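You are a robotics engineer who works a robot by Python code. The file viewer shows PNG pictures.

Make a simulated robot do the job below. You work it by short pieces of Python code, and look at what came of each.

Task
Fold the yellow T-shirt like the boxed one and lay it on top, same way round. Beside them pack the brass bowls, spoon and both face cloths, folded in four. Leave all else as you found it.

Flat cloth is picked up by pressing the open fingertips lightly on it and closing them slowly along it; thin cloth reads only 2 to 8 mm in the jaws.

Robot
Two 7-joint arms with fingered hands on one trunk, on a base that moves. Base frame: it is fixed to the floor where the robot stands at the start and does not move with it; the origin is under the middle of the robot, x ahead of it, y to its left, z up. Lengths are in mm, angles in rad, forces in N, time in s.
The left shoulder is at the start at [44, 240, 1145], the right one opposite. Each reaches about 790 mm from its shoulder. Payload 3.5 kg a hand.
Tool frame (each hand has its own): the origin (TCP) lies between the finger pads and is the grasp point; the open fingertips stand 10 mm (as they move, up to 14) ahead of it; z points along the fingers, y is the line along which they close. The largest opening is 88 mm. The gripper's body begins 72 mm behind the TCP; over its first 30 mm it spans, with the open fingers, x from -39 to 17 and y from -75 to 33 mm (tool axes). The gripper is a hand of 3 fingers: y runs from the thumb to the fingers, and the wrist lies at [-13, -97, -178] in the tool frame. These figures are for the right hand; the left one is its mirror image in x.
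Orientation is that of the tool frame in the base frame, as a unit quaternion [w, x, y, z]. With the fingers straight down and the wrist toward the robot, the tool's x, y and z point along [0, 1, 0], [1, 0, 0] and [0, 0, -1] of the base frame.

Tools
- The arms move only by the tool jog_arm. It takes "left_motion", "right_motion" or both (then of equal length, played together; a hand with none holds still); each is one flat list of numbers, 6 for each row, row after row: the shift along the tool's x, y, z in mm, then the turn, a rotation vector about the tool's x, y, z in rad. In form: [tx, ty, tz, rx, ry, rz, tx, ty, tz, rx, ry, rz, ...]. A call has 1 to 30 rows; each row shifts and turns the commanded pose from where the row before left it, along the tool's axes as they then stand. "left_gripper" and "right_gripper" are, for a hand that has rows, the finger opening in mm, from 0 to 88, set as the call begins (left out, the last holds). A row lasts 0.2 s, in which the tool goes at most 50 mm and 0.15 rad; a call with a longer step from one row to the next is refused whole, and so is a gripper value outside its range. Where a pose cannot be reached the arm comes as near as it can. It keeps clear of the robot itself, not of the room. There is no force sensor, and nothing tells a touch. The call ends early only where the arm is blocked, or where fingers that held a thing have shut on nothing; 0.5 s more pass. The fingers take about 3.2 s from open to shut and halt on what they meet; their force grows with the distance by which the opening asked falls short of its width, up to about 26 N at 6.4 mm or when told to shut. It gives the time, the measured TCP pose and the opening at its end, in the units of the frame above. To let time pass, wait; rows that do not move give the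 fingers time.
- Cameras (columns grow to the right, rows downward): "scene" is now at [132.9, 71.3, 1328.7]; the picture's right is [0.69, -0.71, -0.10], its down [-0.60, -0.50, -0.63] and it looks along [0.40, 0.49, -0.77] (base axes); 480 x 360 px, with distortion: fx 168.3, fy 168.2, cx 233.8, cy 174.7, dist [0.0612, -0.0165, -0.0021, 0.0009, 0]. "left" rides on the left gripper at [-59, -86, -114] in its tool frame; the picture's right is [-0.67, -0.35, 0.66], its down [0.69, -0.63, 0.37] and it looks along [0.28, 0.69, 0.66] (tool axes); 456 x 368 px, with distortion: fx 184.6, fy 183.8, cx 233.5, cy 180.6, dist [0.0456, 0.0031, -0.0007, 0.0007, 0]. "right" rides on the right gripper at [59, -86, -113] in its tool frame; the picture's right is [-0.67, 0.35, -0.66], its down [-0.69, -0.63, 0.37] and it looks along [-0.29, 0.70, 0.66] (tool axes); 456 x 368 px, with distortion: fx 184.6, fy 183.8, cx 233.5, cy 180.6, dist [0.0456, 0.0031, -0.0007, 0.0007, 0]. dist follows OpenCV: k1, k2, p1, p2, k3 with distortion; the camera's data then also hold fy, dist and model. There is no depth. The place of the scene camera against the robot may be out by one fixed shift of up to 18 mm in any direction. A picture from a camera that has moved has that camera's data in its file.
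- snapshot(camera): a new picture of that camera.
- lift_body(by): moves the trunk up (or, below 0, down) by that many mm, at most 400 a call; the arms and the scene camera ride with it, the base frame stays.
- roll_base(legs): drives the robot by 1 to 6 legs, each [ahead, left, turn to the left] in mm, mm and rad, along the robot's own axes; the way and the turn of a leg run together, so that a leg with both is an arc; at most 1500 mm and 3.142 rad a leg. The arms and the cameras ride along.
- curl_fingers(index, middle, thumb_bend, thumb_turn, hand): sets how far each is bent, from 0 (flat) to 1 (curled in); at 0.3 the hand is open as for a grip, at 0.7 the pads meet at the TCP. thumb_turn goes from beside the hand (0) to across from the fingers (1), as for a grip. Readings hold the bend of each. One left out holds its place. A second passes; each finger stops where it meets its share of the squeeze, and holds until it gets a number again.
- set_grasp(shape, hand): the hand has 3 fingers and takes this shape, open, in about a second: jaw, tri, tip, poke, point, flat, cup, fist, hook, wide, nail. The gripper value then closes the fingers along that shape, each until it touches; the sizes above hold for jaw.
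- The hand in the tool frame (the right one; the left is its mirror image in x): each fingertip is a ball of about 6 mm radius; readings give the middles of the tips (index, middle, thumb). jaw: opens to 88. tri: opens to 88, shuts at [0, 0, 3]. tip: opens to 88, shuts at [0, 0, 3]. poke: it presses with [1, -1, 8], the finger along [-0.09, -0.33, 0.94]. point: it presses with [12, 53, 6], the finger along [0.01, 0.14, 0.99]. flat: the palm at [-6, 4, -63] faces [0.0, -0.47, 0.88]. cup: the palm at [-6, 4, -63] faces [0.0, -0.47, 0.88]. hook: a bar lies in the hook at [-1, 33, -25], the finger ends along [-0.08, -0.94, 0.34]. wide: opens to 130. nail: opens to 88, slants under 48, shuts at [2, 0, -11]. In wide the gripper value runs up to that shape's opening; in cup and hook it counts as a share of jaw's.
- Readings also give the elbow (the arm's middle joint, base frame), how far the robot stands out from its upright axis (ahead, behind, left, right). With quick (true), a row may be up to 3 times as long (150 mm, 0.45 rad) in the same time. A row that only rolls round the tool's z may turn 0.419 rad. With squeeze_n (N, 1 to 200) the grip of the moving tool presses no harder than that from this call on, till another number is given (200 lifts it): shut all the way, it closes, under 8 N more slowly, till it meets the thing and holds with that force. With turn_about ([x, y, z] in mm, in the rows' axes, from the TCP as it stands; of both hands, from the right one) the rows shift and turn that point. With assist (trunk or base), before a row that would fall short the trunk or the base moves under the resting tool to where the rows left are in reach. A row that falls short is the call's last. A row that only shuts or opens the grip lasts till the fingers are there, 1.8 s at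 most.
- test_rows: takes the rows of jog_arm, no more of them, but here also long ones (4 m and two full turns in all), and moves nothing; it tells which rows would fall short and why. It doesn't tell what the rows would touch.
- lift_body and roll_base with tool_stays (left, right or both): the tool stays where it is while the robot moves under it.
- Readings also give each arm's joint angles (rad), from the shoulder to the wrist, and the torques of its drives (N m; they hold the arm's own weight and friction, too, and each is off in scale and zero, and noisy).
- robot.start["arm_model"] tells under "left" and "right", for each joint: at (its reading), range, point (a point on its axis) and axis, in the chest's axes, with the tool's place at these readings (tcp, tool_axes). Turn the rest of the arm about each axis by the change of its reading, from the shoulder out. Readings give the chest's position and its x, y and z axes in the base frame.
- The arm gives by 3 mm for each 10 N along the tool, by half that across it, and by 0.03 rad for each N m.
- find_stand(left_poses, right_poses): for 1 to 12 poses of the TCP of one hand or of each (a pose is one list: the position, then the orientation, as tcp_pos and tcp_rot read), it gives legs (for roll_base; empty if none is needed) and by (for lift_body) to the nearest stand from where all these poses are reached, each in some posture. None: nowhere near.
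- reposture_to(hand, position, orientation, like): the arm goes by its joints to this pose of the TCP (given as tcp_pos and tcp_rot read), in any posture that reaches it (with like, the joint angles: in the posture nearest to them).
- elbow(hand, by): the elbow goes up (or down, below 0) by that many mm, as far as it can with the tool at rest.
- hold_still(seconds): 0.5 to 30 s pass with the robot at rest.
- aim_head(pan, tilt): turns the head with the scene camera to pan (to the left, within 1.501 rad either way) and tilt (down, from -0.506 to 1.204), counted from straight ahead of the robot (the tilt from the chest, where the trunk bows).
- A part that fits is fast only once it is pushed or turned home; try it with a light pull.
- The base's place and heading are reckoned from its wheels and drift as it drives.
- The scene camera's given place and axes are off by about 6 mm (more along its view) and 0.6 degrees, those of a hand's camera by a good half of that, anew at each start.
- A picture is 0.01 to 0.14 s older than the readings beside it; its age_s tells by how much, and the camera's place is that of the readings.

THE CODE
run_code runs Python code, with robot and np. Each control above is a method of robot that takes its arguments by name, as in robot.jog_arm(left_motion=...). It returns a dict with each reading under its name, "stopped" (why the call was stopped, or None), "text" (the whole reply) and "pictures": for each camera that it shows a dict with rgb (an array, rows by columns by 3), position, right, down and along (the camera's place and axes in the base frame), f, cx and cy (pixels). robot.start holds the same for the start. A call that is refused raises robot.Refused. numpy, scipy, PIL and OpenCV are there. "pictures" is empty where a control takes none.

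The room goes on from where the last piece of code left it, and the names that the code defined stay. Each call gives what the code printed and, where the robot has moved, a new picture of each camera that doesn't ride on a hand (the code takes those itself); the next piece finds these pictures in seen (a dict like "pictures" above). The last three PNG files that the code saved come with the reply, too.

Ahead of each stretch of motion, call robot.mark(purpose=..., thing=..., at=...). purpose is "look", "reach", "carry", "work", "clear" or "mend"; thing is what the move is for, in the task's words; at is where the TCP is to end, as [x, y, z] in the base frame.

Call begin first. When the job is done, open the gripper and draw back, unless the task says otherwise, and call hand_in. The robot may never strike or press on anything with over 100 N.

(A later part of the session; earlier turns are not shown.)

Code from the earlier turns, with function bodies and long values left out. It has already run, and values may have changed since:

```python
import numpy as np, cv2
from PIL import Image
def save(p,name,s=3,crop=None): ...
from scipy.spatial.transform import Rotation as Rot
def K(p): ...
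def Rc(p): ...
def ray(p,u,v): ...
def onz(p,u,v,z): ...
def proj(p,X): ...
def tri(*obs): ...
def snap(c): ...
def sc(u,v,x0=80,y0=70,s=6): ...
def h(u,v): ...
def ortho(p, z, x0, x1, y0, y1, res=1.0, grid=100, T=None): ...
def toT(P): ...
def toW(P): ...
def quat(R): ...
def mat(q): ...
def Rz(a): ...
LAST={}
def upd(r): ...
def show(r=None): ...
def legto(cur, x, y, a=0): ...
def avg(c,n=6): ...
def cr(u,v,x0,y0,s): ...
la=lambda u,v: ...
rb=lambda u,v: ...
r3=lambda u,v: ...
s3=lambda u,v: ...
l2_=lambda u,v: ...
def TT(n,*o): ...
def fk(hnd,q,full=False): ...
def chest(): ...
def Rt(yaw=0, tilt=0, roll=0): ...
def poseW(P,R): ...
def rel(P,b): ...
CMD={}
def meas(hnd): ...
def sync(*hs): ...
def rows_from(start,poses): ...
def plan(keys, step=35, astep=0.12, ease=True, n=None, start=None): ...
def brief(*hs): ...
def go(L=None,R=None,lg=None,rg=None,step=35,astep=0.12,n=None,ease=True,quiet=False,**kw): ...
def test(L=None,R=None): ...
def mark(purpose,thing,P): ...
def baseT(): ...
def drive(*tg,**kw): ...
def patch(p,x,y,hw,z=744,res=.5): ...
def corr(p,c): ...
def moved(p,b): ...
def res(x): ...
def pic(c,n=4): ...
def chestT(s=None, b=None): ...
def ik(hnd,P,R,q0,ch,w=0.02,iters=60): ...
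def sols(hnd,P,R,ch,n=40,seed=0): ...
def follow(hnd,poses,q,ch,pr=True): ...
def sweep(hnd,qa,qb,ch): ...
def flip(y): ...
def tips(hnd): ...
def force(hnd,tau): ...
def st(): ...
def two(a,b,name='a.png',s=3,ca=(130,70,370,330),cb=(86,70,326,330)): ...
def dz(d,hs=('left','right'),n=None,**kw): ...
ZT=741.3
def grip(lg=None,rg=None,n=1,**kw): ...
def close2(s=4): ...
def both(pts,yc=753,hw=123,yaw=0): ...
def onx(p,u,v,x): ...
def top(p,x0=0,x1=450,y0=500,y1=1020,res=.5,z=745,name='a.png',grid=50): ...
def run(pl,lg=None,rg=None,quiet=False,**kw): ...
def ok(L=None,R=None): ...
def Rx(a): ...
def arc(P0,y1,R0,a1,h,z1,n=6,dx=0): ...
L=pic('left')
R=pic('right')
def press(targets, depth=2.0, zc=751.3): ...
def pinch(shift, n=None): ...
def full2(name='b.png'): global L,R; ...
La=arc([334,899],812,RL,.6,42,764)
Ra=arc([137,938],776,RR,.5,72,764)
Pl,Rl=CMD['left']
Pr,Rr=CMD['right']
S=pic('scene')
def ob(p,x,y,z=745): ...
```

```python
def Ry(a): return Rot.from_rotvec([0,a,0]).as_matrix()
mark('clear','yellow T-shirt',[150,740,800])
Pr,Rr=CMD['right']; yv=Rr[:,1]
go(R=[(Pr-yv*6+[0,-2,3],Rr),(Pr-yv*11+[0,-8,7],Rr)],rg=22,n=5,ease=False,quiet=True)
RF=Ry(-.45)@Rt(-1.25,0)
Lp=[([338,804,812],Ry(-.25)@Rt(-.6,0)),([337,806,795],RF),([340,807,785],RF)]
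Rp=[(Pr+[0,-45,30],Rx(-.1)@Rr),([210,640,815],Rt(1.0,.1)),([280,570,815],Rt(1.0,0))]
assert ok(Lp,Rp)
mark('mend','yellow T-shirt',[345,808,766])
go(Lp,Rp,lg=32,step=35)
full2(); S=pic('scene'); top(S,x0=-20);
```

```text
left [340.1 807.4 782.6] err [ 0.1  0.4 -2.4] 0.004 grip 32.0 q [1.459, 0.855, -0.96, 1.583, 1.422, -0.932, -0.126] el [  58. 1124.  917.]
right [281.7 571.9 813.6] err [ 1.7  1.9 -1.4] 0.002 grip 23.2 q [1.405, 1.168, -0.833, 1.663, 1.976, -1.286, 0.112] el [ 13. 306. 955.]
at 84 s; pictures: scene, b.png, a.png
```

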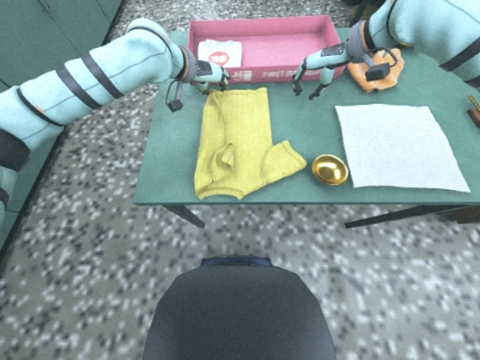

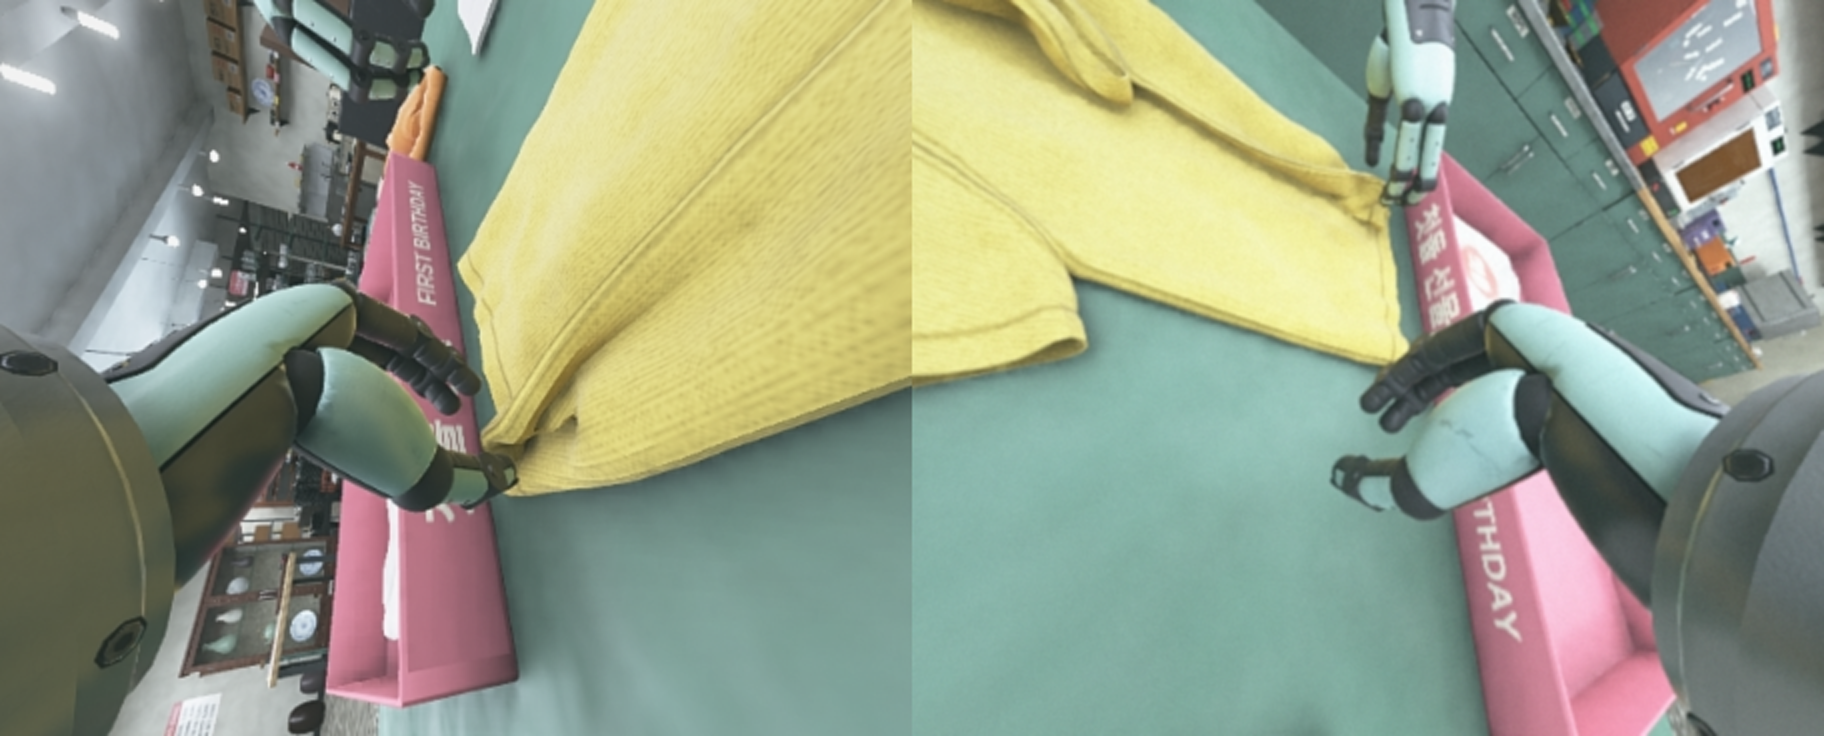

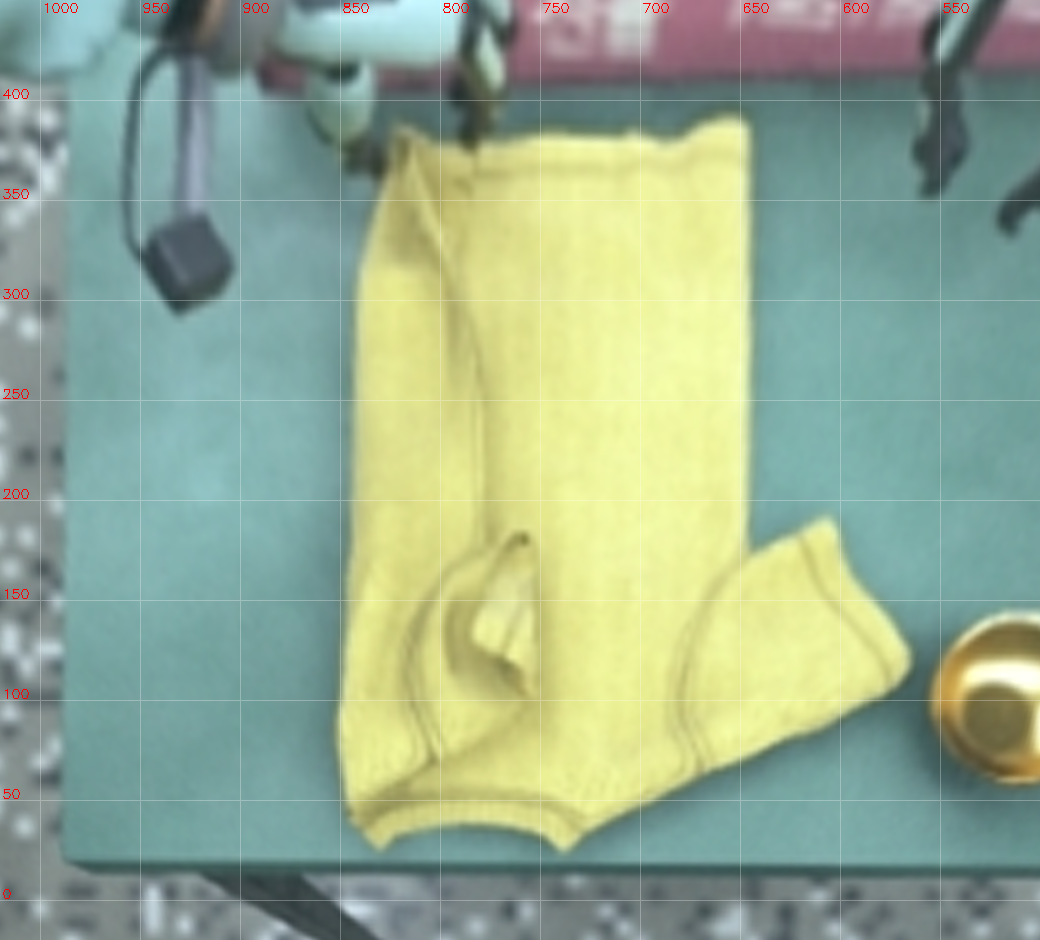

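```python
go([([346,810,768],RF)],step=12,quiet=True)
grip(lg=0); st(); full2(); save(L,'a.png',6,(170,130,350,290))
```

```text
left [346.3 811.  765.4] err [ 0.3  1.  -2.6] g 0.0 tipz [761.2 767.4 761.5] tau [14.58, 5.18, 6.06, 2.1, 0.01, 0.37] bend [0.7, 0.72, 0.7, 1.0]
right [281.4 571.2 813.2] err [ 1.4  1.2 -1.8] g 23.2 tipz [810.2 810.  811. ] tau [10.96, 7.0, 4.89, 1.01, 0.03, 0.23] bend [0.6, 0.6, 0.59, 1.0]
at 88 s; pictures: scene, b.png, a.png
```

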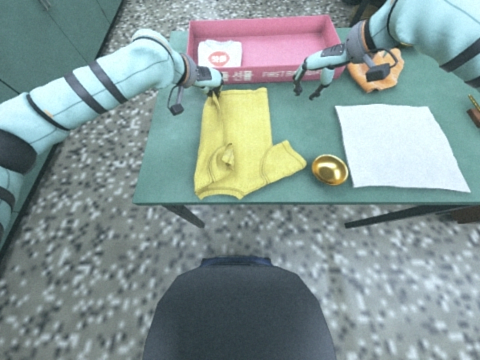

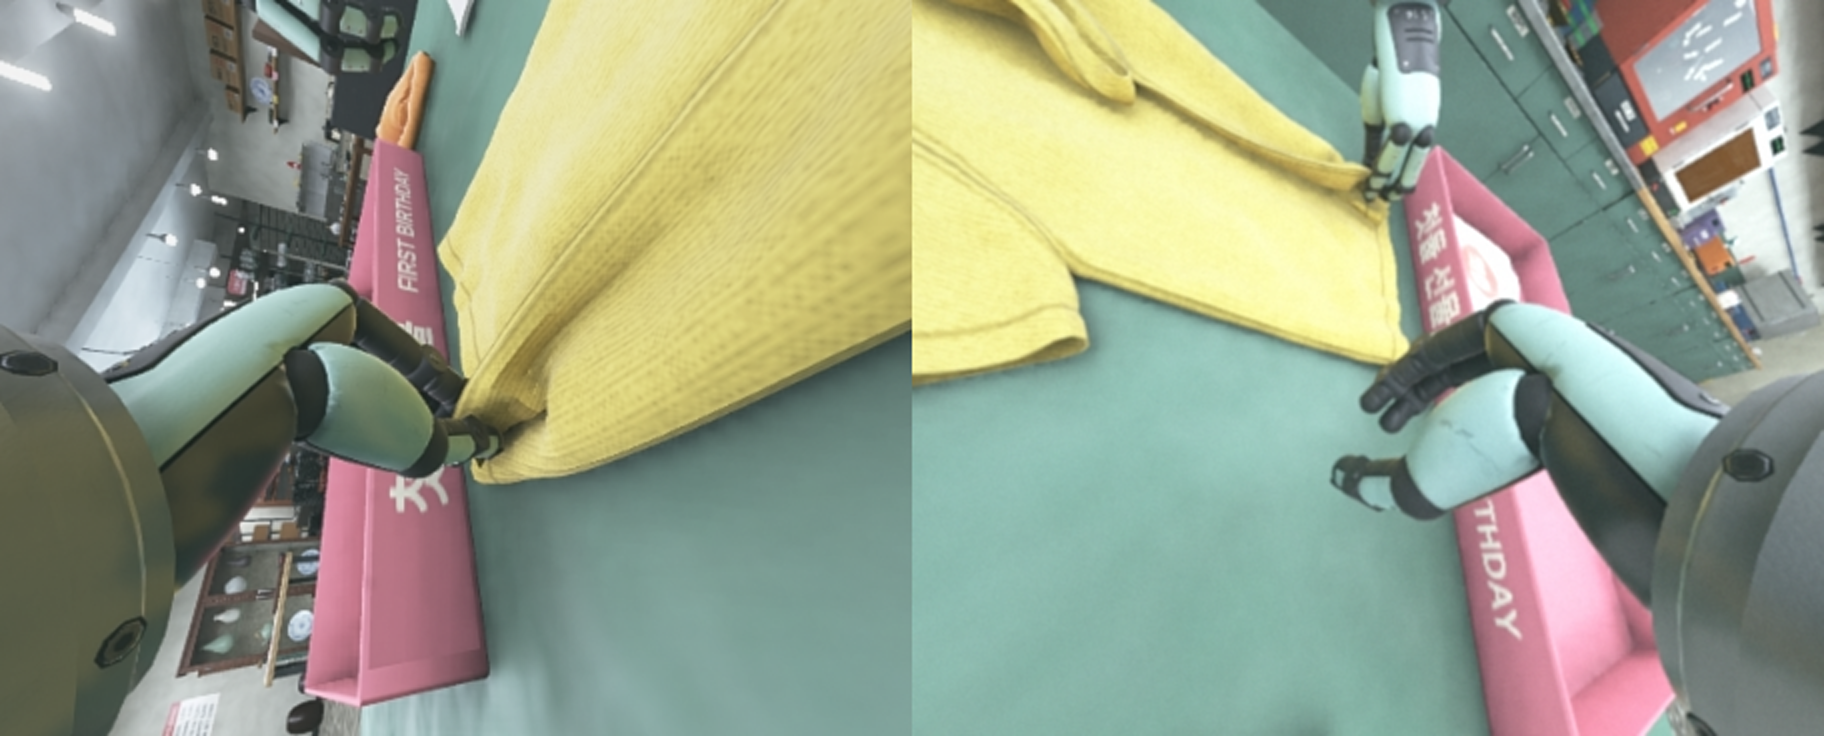

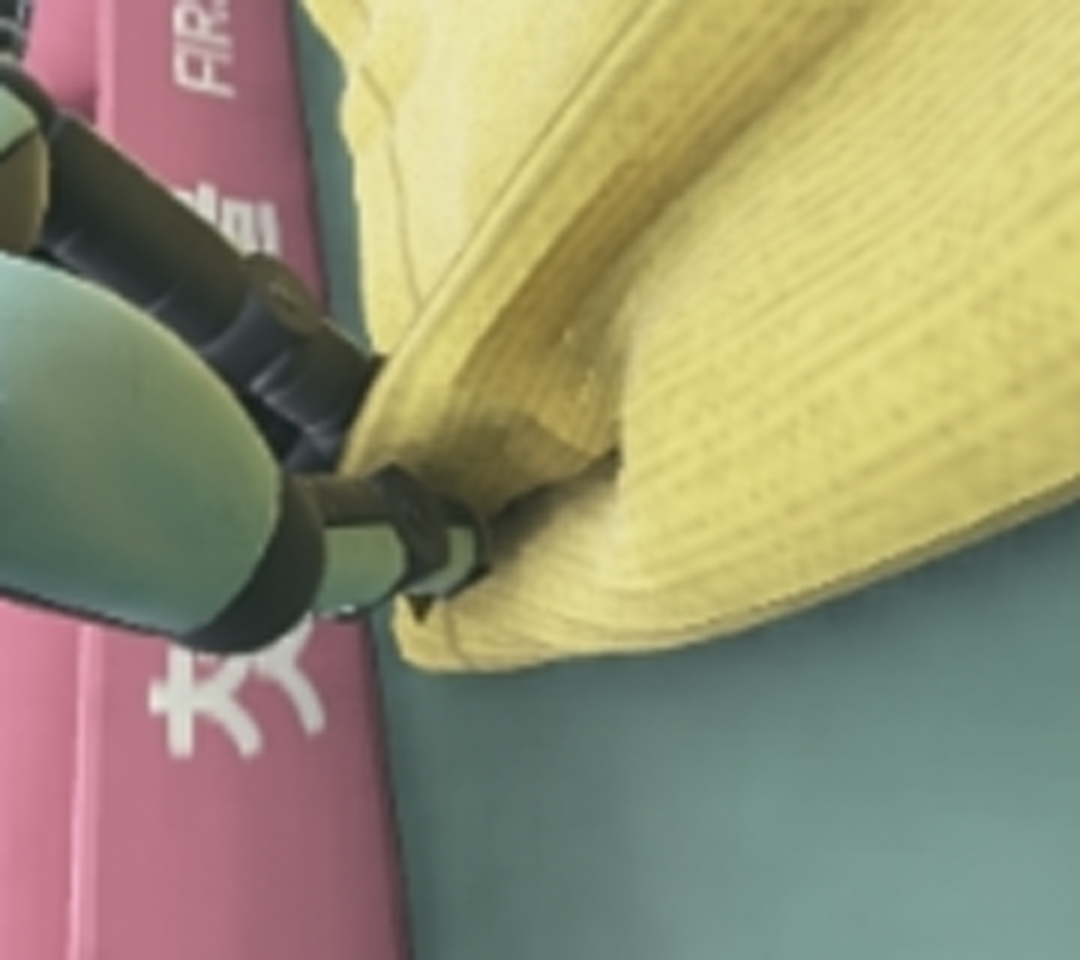

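```python
mark('mend','yellow T-shirt',[356,797,763])
Lp=[([350,818,794],RF),([355,848,803],Rx(-.2)@RF),([357,878,787],Rx(-.4)@RF)]
Lq=[([357,850,798],RF),([357,818,788],Rx(.45)@RF),([356,797,764],Rx(.8)@RF)]
assert ok(Lp+Lq)
go(Lp,step=20,quiet=True); S=pic('scene'); a=top(S,x0=200,y0=600,y1=950,name=None)
go(Lq,step=20); S=pic('scene'); b=top(S,x0=200,y0=600,y1=950,name=None); Image.fromarray(np.hstack([a,b])).save('a.png'); full2()
```

```text
left [355.9 797.4 760.9] err [-0.1  0.4 -3.1] 0.001 grip 0.0 q [1.819, 0.51, -1.356, 1.222, 1.456, -1.539, 0.019] el [100. 995. 970.]
at 94 s; pictures: scene, a.png, b.png
```

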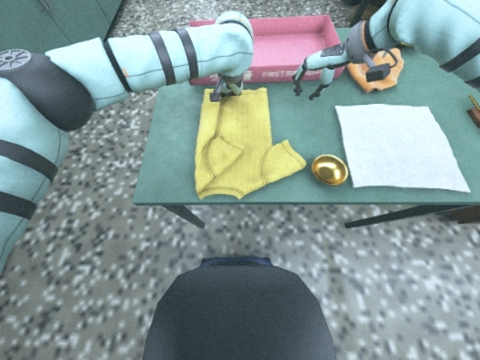

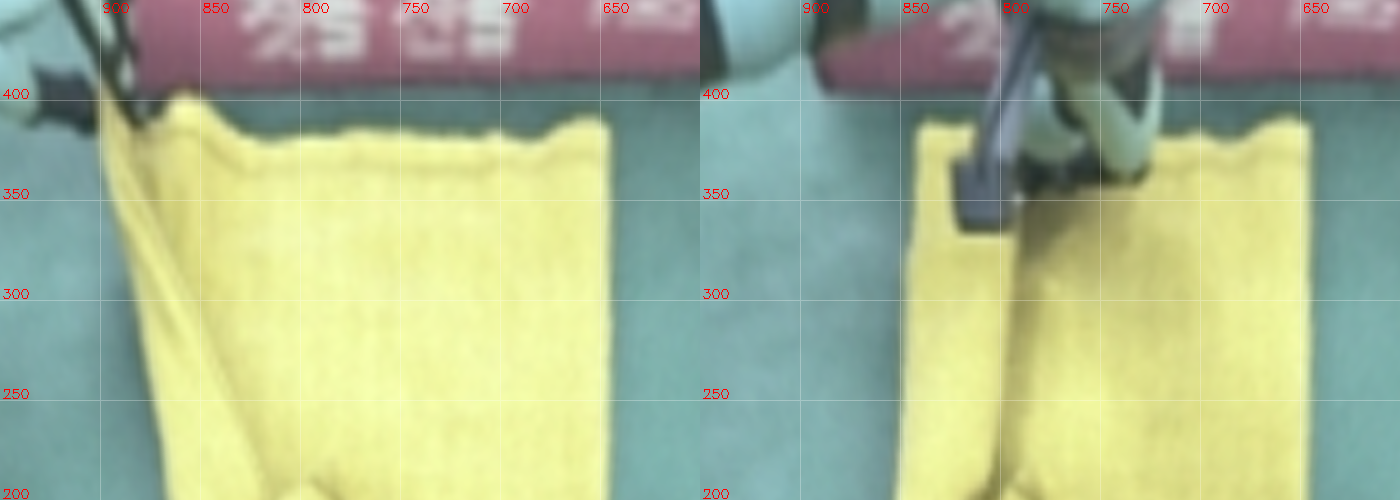

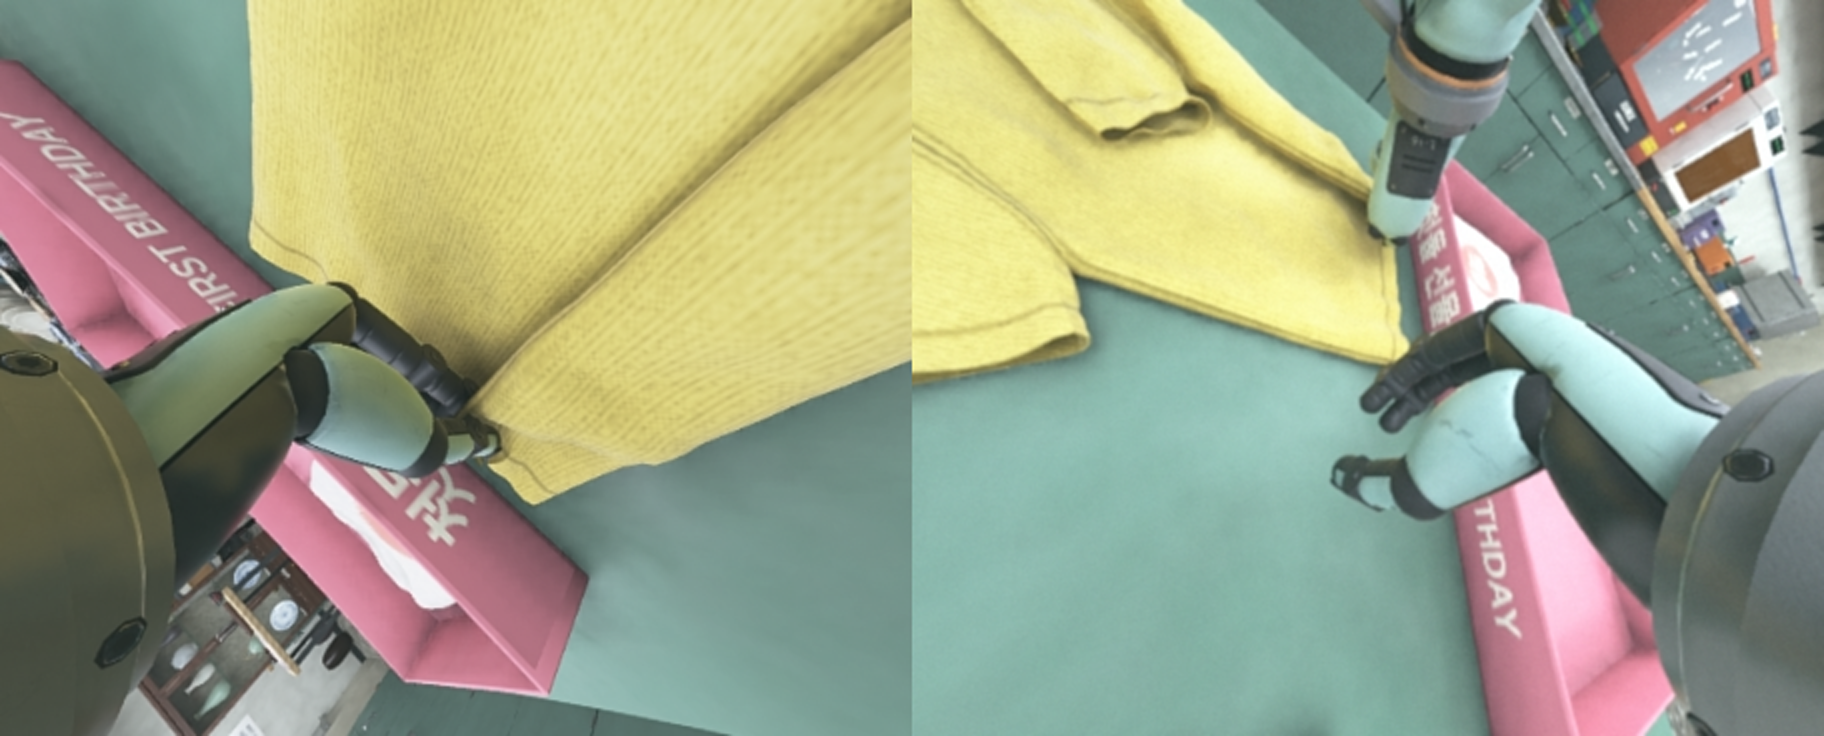

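```python
mark('clear','yellow T-shirt',[345,770,790])
Pl,Rl=CMD['left']
go([(Pl+[0,-4,2],Rl),(Pl+[0,-16,5],Rl)],lg=20,n=4,ease=False,quiet=True)
RH=Ry(-.38)@Rt(1.3,0.1); RC=Rt(-1.04,-.03)
Lp=[(Pl+[-25,-35,35],Rx(-.2)@Rl),([220,670,815],Rt(-1.1,0)),([148,606,790],RC),([145,602,766],RC)]
Rp=[([300,590,810],Rt(1.05,0)),([335,630,795],Ry(-.25)@Rt(1.2,.05)),([354,654,778],RH),([356,656,764],RH)]
La=arc([140,612],775,RC,-.5,76,770); Ra=arc([358,667],728,RH,-.8,34,762)
assert ok(Lp+La,Rp+Ra)
mark('reach','yellow T-shirt',[356,656,764])
go(Lp,Rp,lg=30,rg=24,step=38); st(); print(tips('left'),tips('right'))
full2(); S=pic('scene')
Image.fromarray(np.hstack([top(L,80,220,530,670,.25,name=None,grid=20),top(R,280,420,590,730,.25,name=None,grid=20)])).save('a.png')
```

```text
left [144.6 602.8 762.7] err [-0.4  0.8 -3.3] 0.003 grip 28.0 q [1.73, 0.412, -1.237, 1.716, 1.396, -1.326, 1.052] el [ 97. 975. 938.]
right [357.  656.9 761.8] err [ 1.   0.9 -2.2] 0.003 grip 24.6 q [1.314, 0.826, -0.752, 1.426, 1.689, -0.99, -0.529] el [ 44. 374. 883.]
left [144.6 602.8 762.7] err [-0.4  0.8 -3.3] g 28.0 tipz [758.7 757.8 760.3] tau [13.61, 3.36, 6.43, 1.8, -0.2, 0.28] bend [0.56, 0.56, 0.57, 1.0]
right [357.  656.9 761.8] err [ 1.   0.9 -2.2] g 24.6 tipz [760.9 765.7 756.3] tau [12.26, 6.65, 4.49, 2.31, 0.06, 0.29] bend [0.59, 0.59, 0.59, 1.0]
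[[151.2751 582.6177 758.7212]
 [162.9329 588.4387 757.8102]
 [133.7436 622.0336 760.3122]] [[357.7533 675.4941 760.8605]
 [369.7897 672.5262 765.7148]
 [354.0768 639.0398 756.3155]]
at 98 s; pictures: scene, b.png, a.png
```

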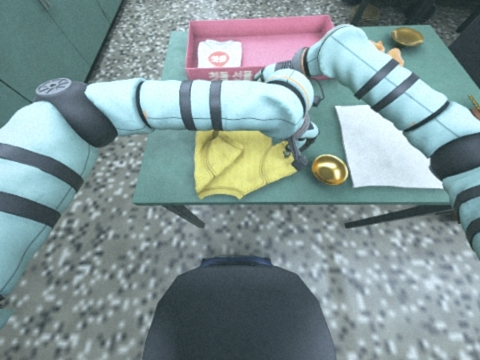

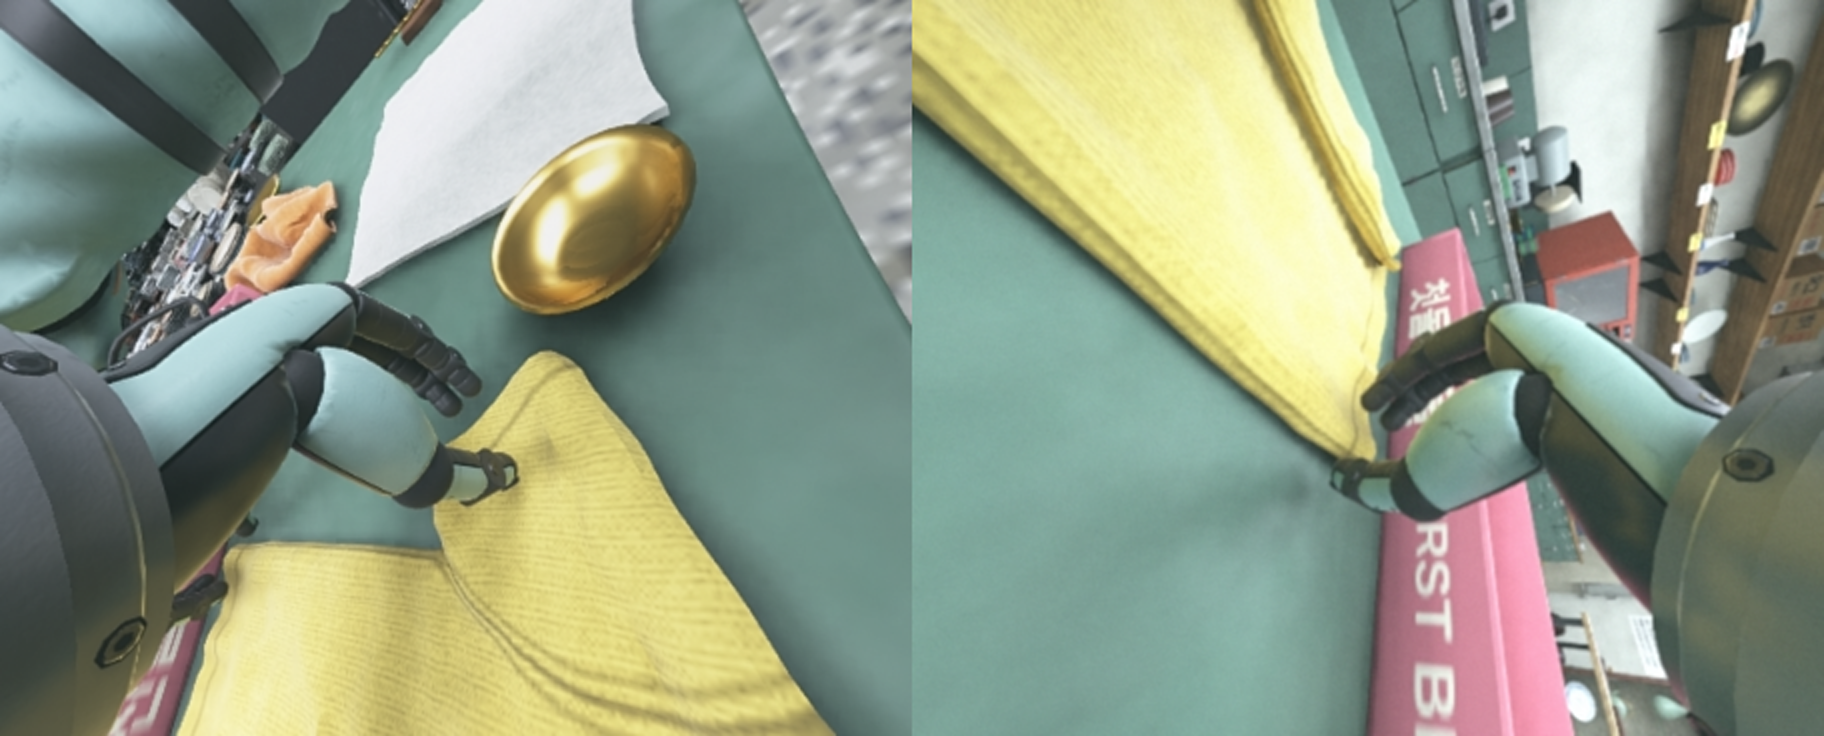

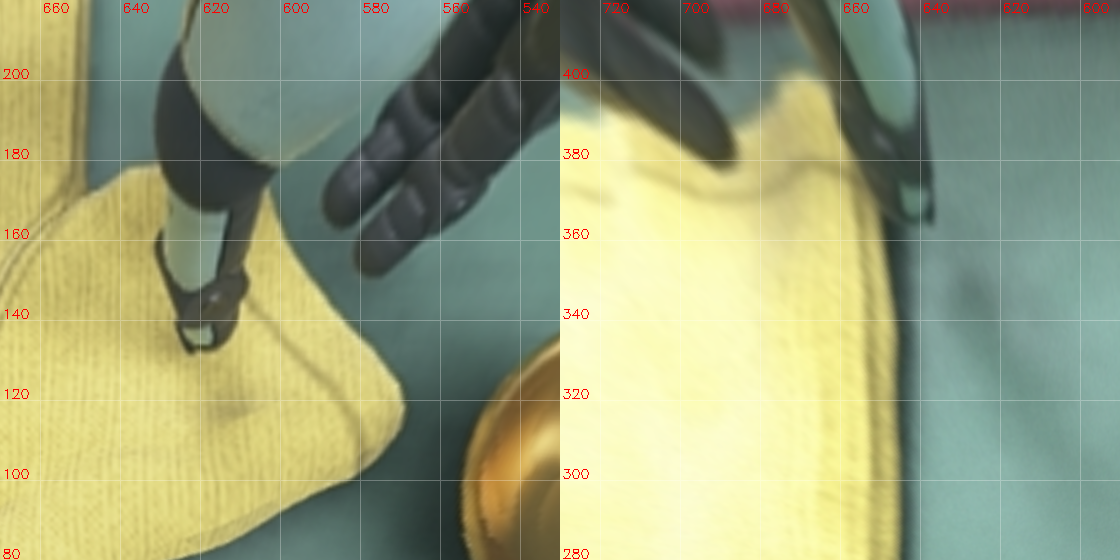

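```python
def press2(tg,depth=2.0):
    # tg: {hand:(x,y,R)}: lowest fingertip goes 'depth' below the table contact
    k={}
    for hnd,(x_,y_,R_) in tg.items():
        e=meas(hnd)[0]-CMD[hnd][0]; ft=np.array(LAST[hnd+'_fingertips']); ft[:,2]=2.8; low=(ft@R_.T)[:,2].min()
        k[hnd]=[(np.array([x_,y_,ZT+6-low-depth])-e*[1,1,.7],R_)]
    go(k.get('left'),k.get('right'),step=8,quiet=True)
RH=Ry(-.38)@Rt(1.3,0.03)
press2({'left':(143.5,605,RC),'right':(359,657,RH)},2.2); st()
pinch({'left':-10,'right':8}); st(); full2()
```

```text
left [143.4 604.6 751. ] err [-0.6  0.4  0.1] g 28.8 tipz [747.1 746.4 748.5] tau [10.35, 2.27, 2.73, 1.86, 0.54, -0.1] bend [0.56, 0.56, 0.58, 1.0]
right [358.3 657.1 752.2] err [0.3 1.  0.7] g 25.2 tipz [750.  754.9 748.8] tau [10.05, 4.62, 2.32, 1.02, -0.15, -0.14] bend [0.59, 0.59, 0.58, 1.0]
left [137.8 614.7 750.4] err [-1.   1.9 -0.5] g 0.0 tipz [747.1 747.5 748.8] tau [10.97, 2.55, 3.64, 1.14, 0.05, 0.08] bend [0.7, 0.72, 0.66, 1.0]
right [360.9 665.9 752.1] err [0.9 2.1 0.6] g 0.0 tipz [746.4 752.  749.7] tau [9.2, 6.08, 2.1, 1.46, -0.12, -0.51] bend [0.69, 0.72, 0.7, 1.0]
at 101 s; pictures: scene, b.png
```

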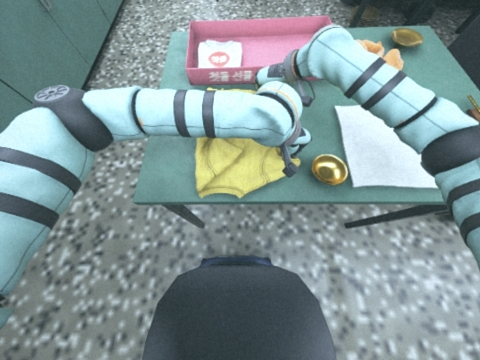

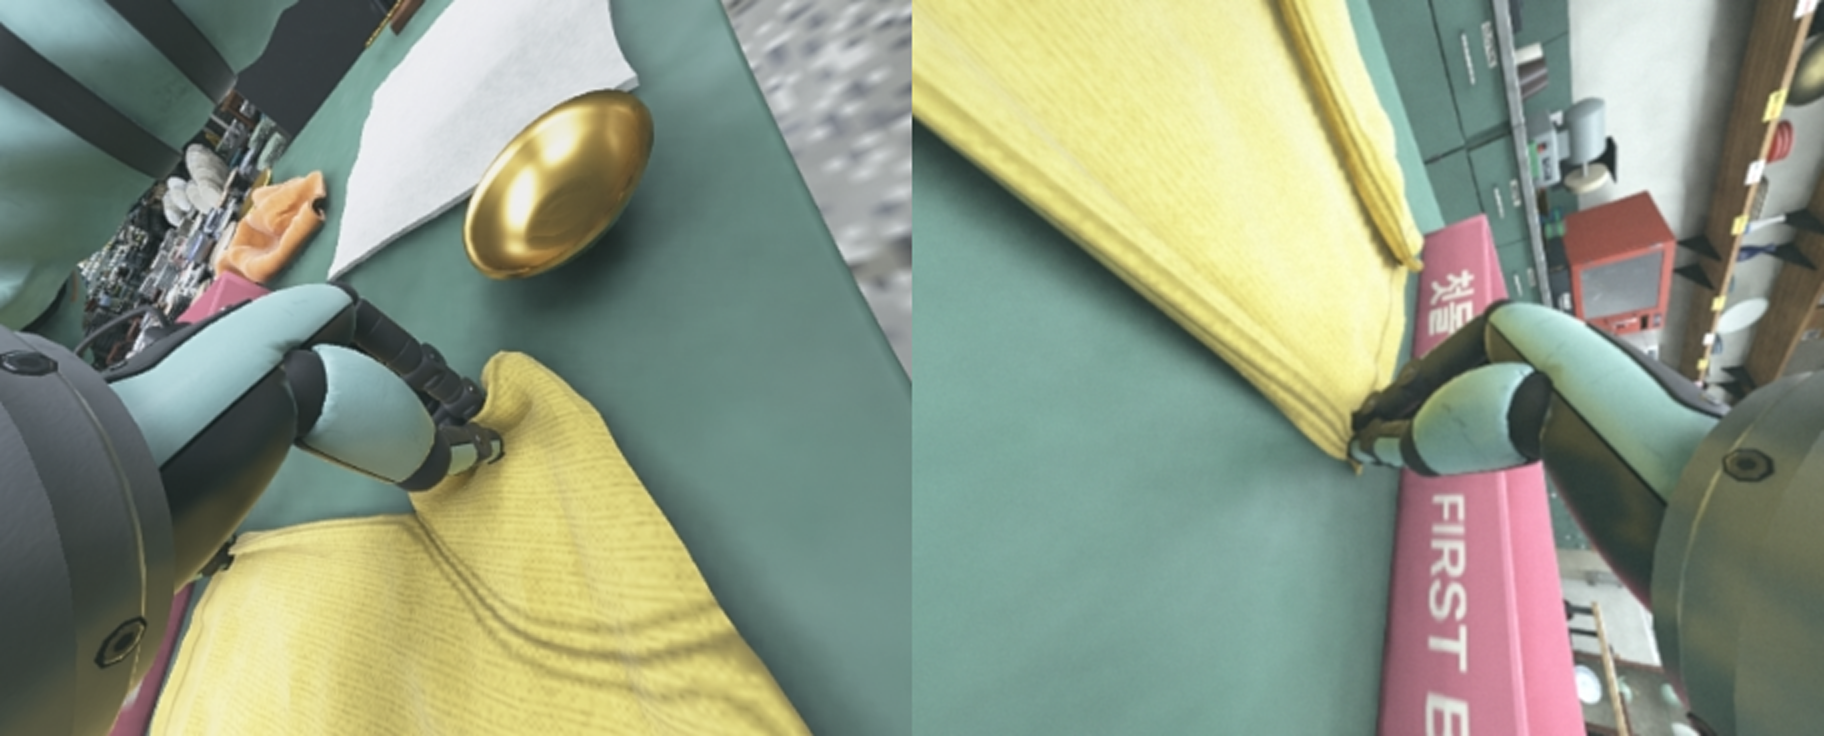

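```python
mark('work','yellow T-shirt',[140,775,770])
La=arc([139,614],775,RC,-.5,76,770); Ra=arc([360,664],732,RH,-.8,36,762)
assert ok(La,Ra)
go(La[:3],Ra[:3],step=20); full2()
```

```text
left [138.3 695.8 823.6] err [-0.7  1.3 -3.4] 0.006 grip 0.0 q [1.562, 0.82, -1.04, 2.107, 1.396, -1.147, 0.981] el [  71. 1105.  937.]
right [361.3 700.4 784.7] err [ 1.3  2.4 -2.3] 0.004 grip 0.0 q [1.646, 0.654, -1.012, 1.309, 1.534, -1.391, -0.154] el [ 91. 451. 942.]
at 104 s; pictures: scene, b.png
```

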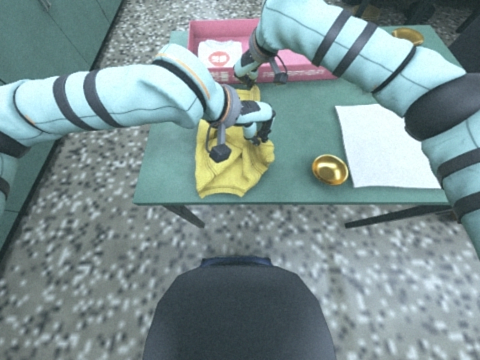

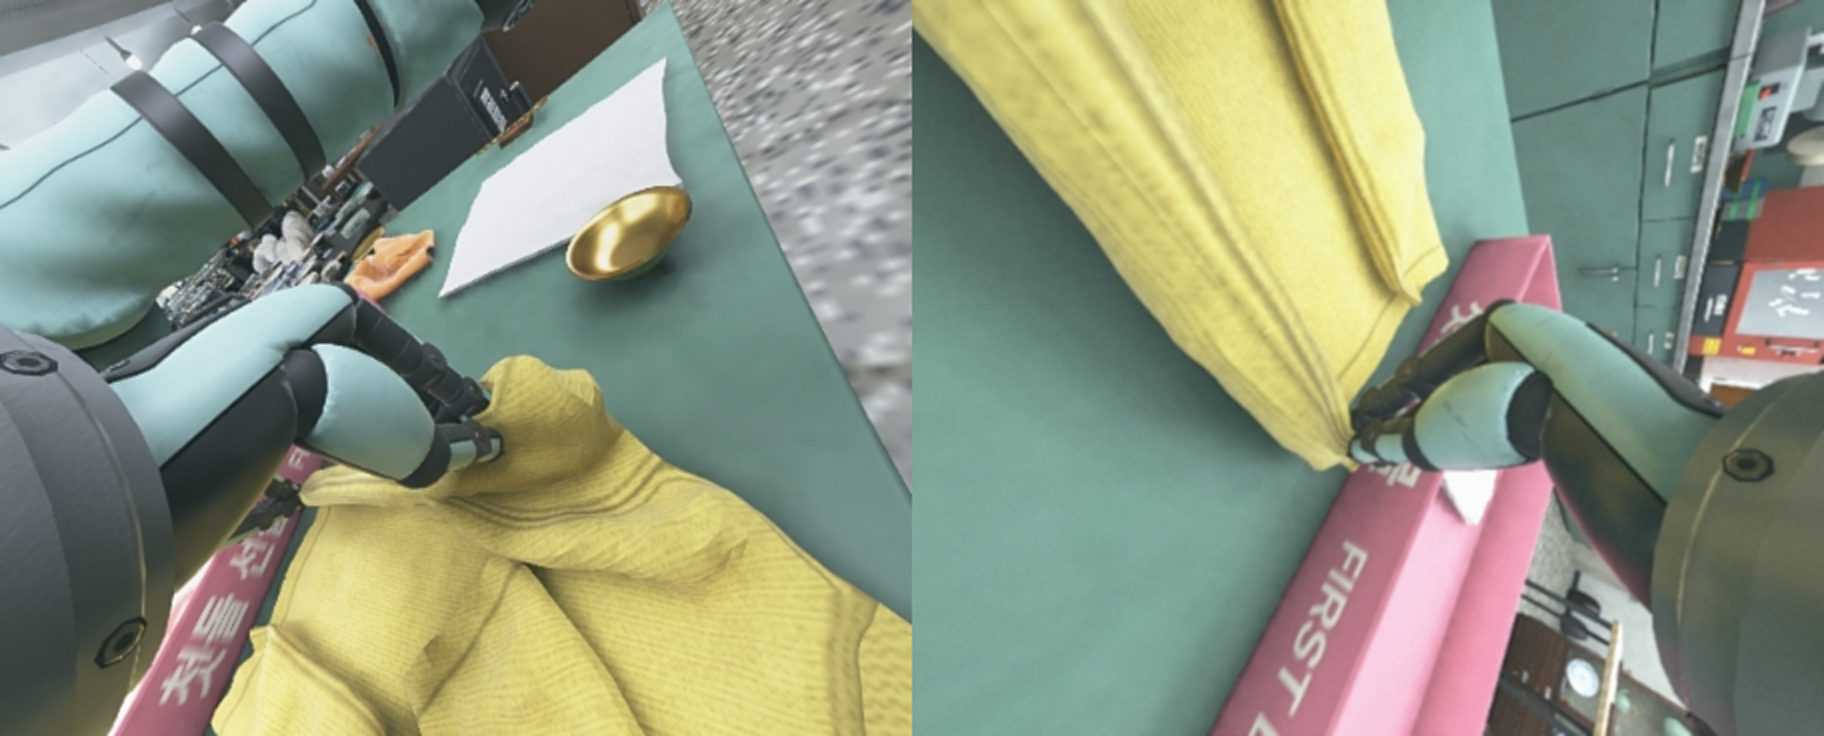

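```python
go(La[3:],Ra[3:],step=20); full2(); S=pic('scene'); top(S,x0=-20);
```

```text
left [139.6 775.8 767.7] err [ 0.6  0.8 -2.3] 0.008 grip 0.0 q [1.127, 1.077, -0.911, 2.176, 1.347, -0.653, 0.501] el [ -13. 1200.  884.]
right [360.7 733.5 759.2] err [ 0.7  1.5 -2.8] 0.005 grip 0.0 q [1.787, 0.361, -1.201, 0.998, 1.473, -1.635, -0.093] el [ 98. 550. 953.]
at 113 s; pictures: scene, b.png, a.png
```

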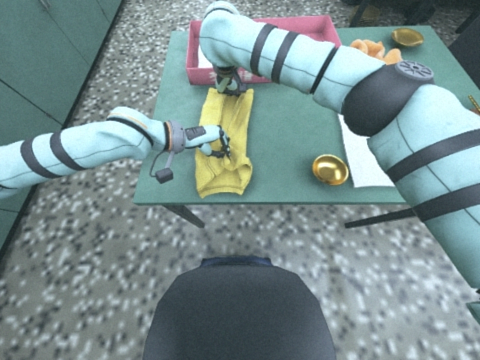

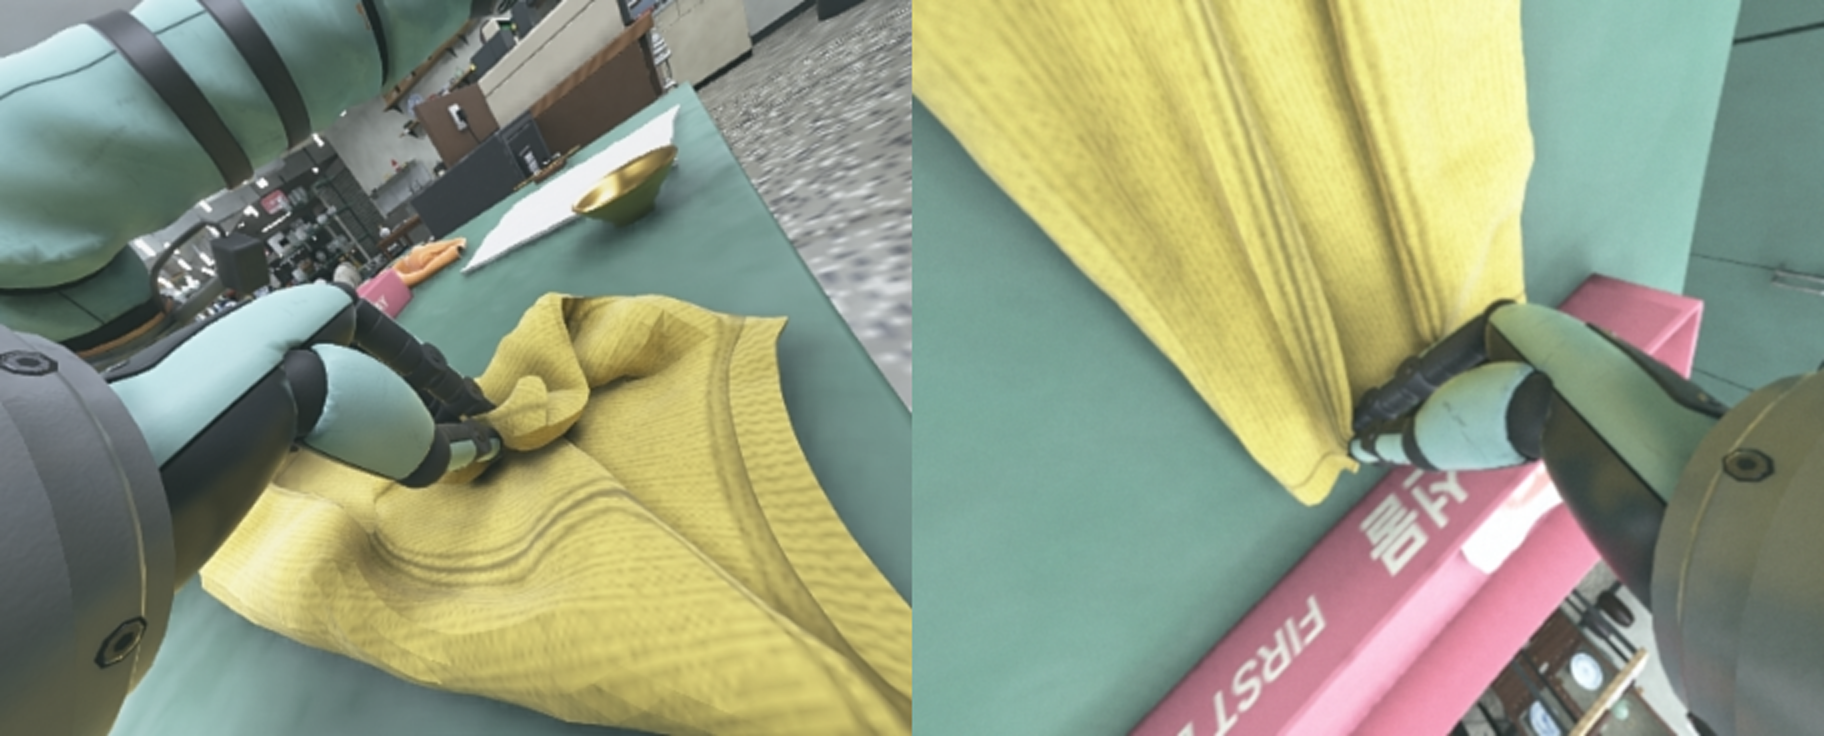

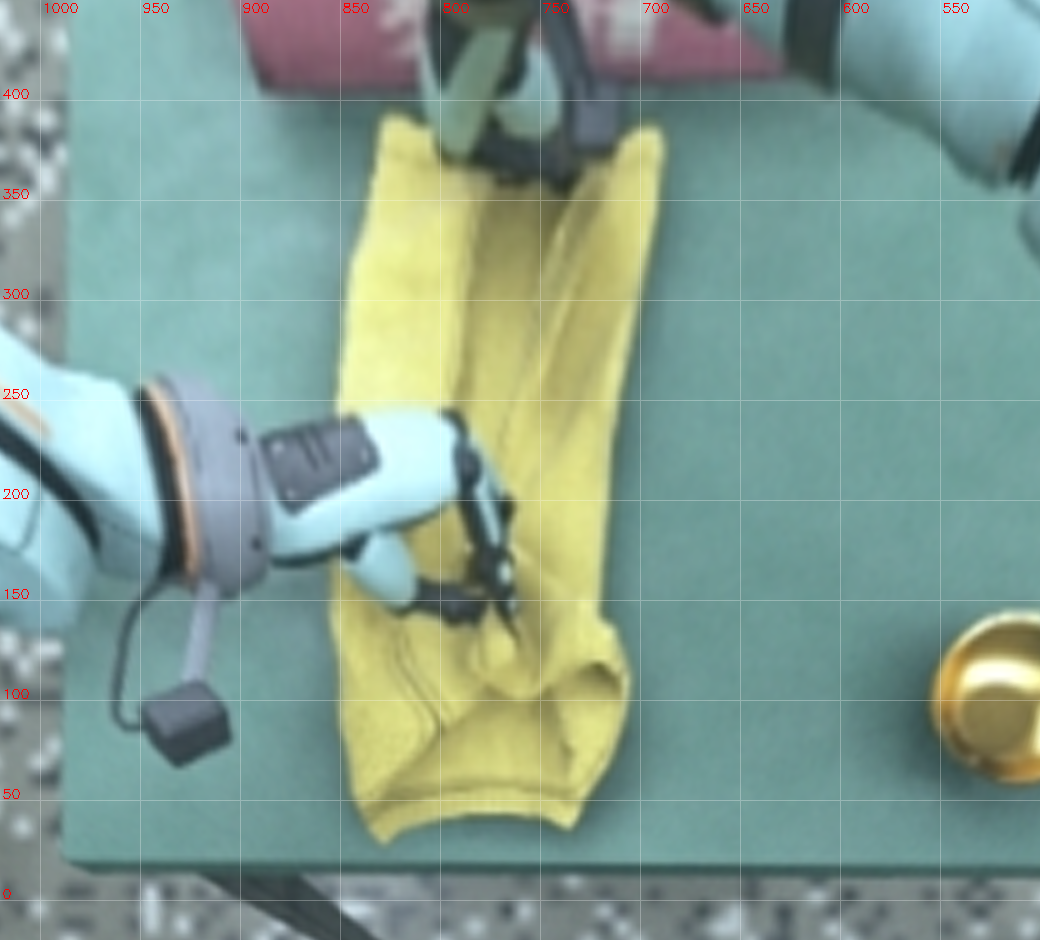

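```python
Pl,Rl=CMD['left']; Pr,Rr=CMD['right']
Lp=[(Pl+[4,15,8],Rx(-.15)@Rl),(Pl+[8,33,3],Rx(-.3)@Rl)]; Rp=[(Pr+[-1,7,2],Rr),(Pr+[-2,15,1],Rr)]
assert ok(Lp,Rp); go(Lp,Rp,step=10); full2(); S=pic('scene'); top(S,x0=-20);
```

```text
left [147.2 808.9 770.3] err [ 0.2  0.9 -2.7] 0.006 grip 0.0 q [0.836, 1.101, -0.721, 2.073, 2.073, -0.401, -0.428] el [ -67. 1224.  851.]
right [358.5 747.9 760.3] err [ 0.5  0.9 -2.7] 0.004 grip 0.0 q [1.801, 0.316, -1.201, 0.951, 1.471, -1.635, -0.091] el [ 96. 564. 954.]
at 119 s; pictures: scene, b.png, a.png
```

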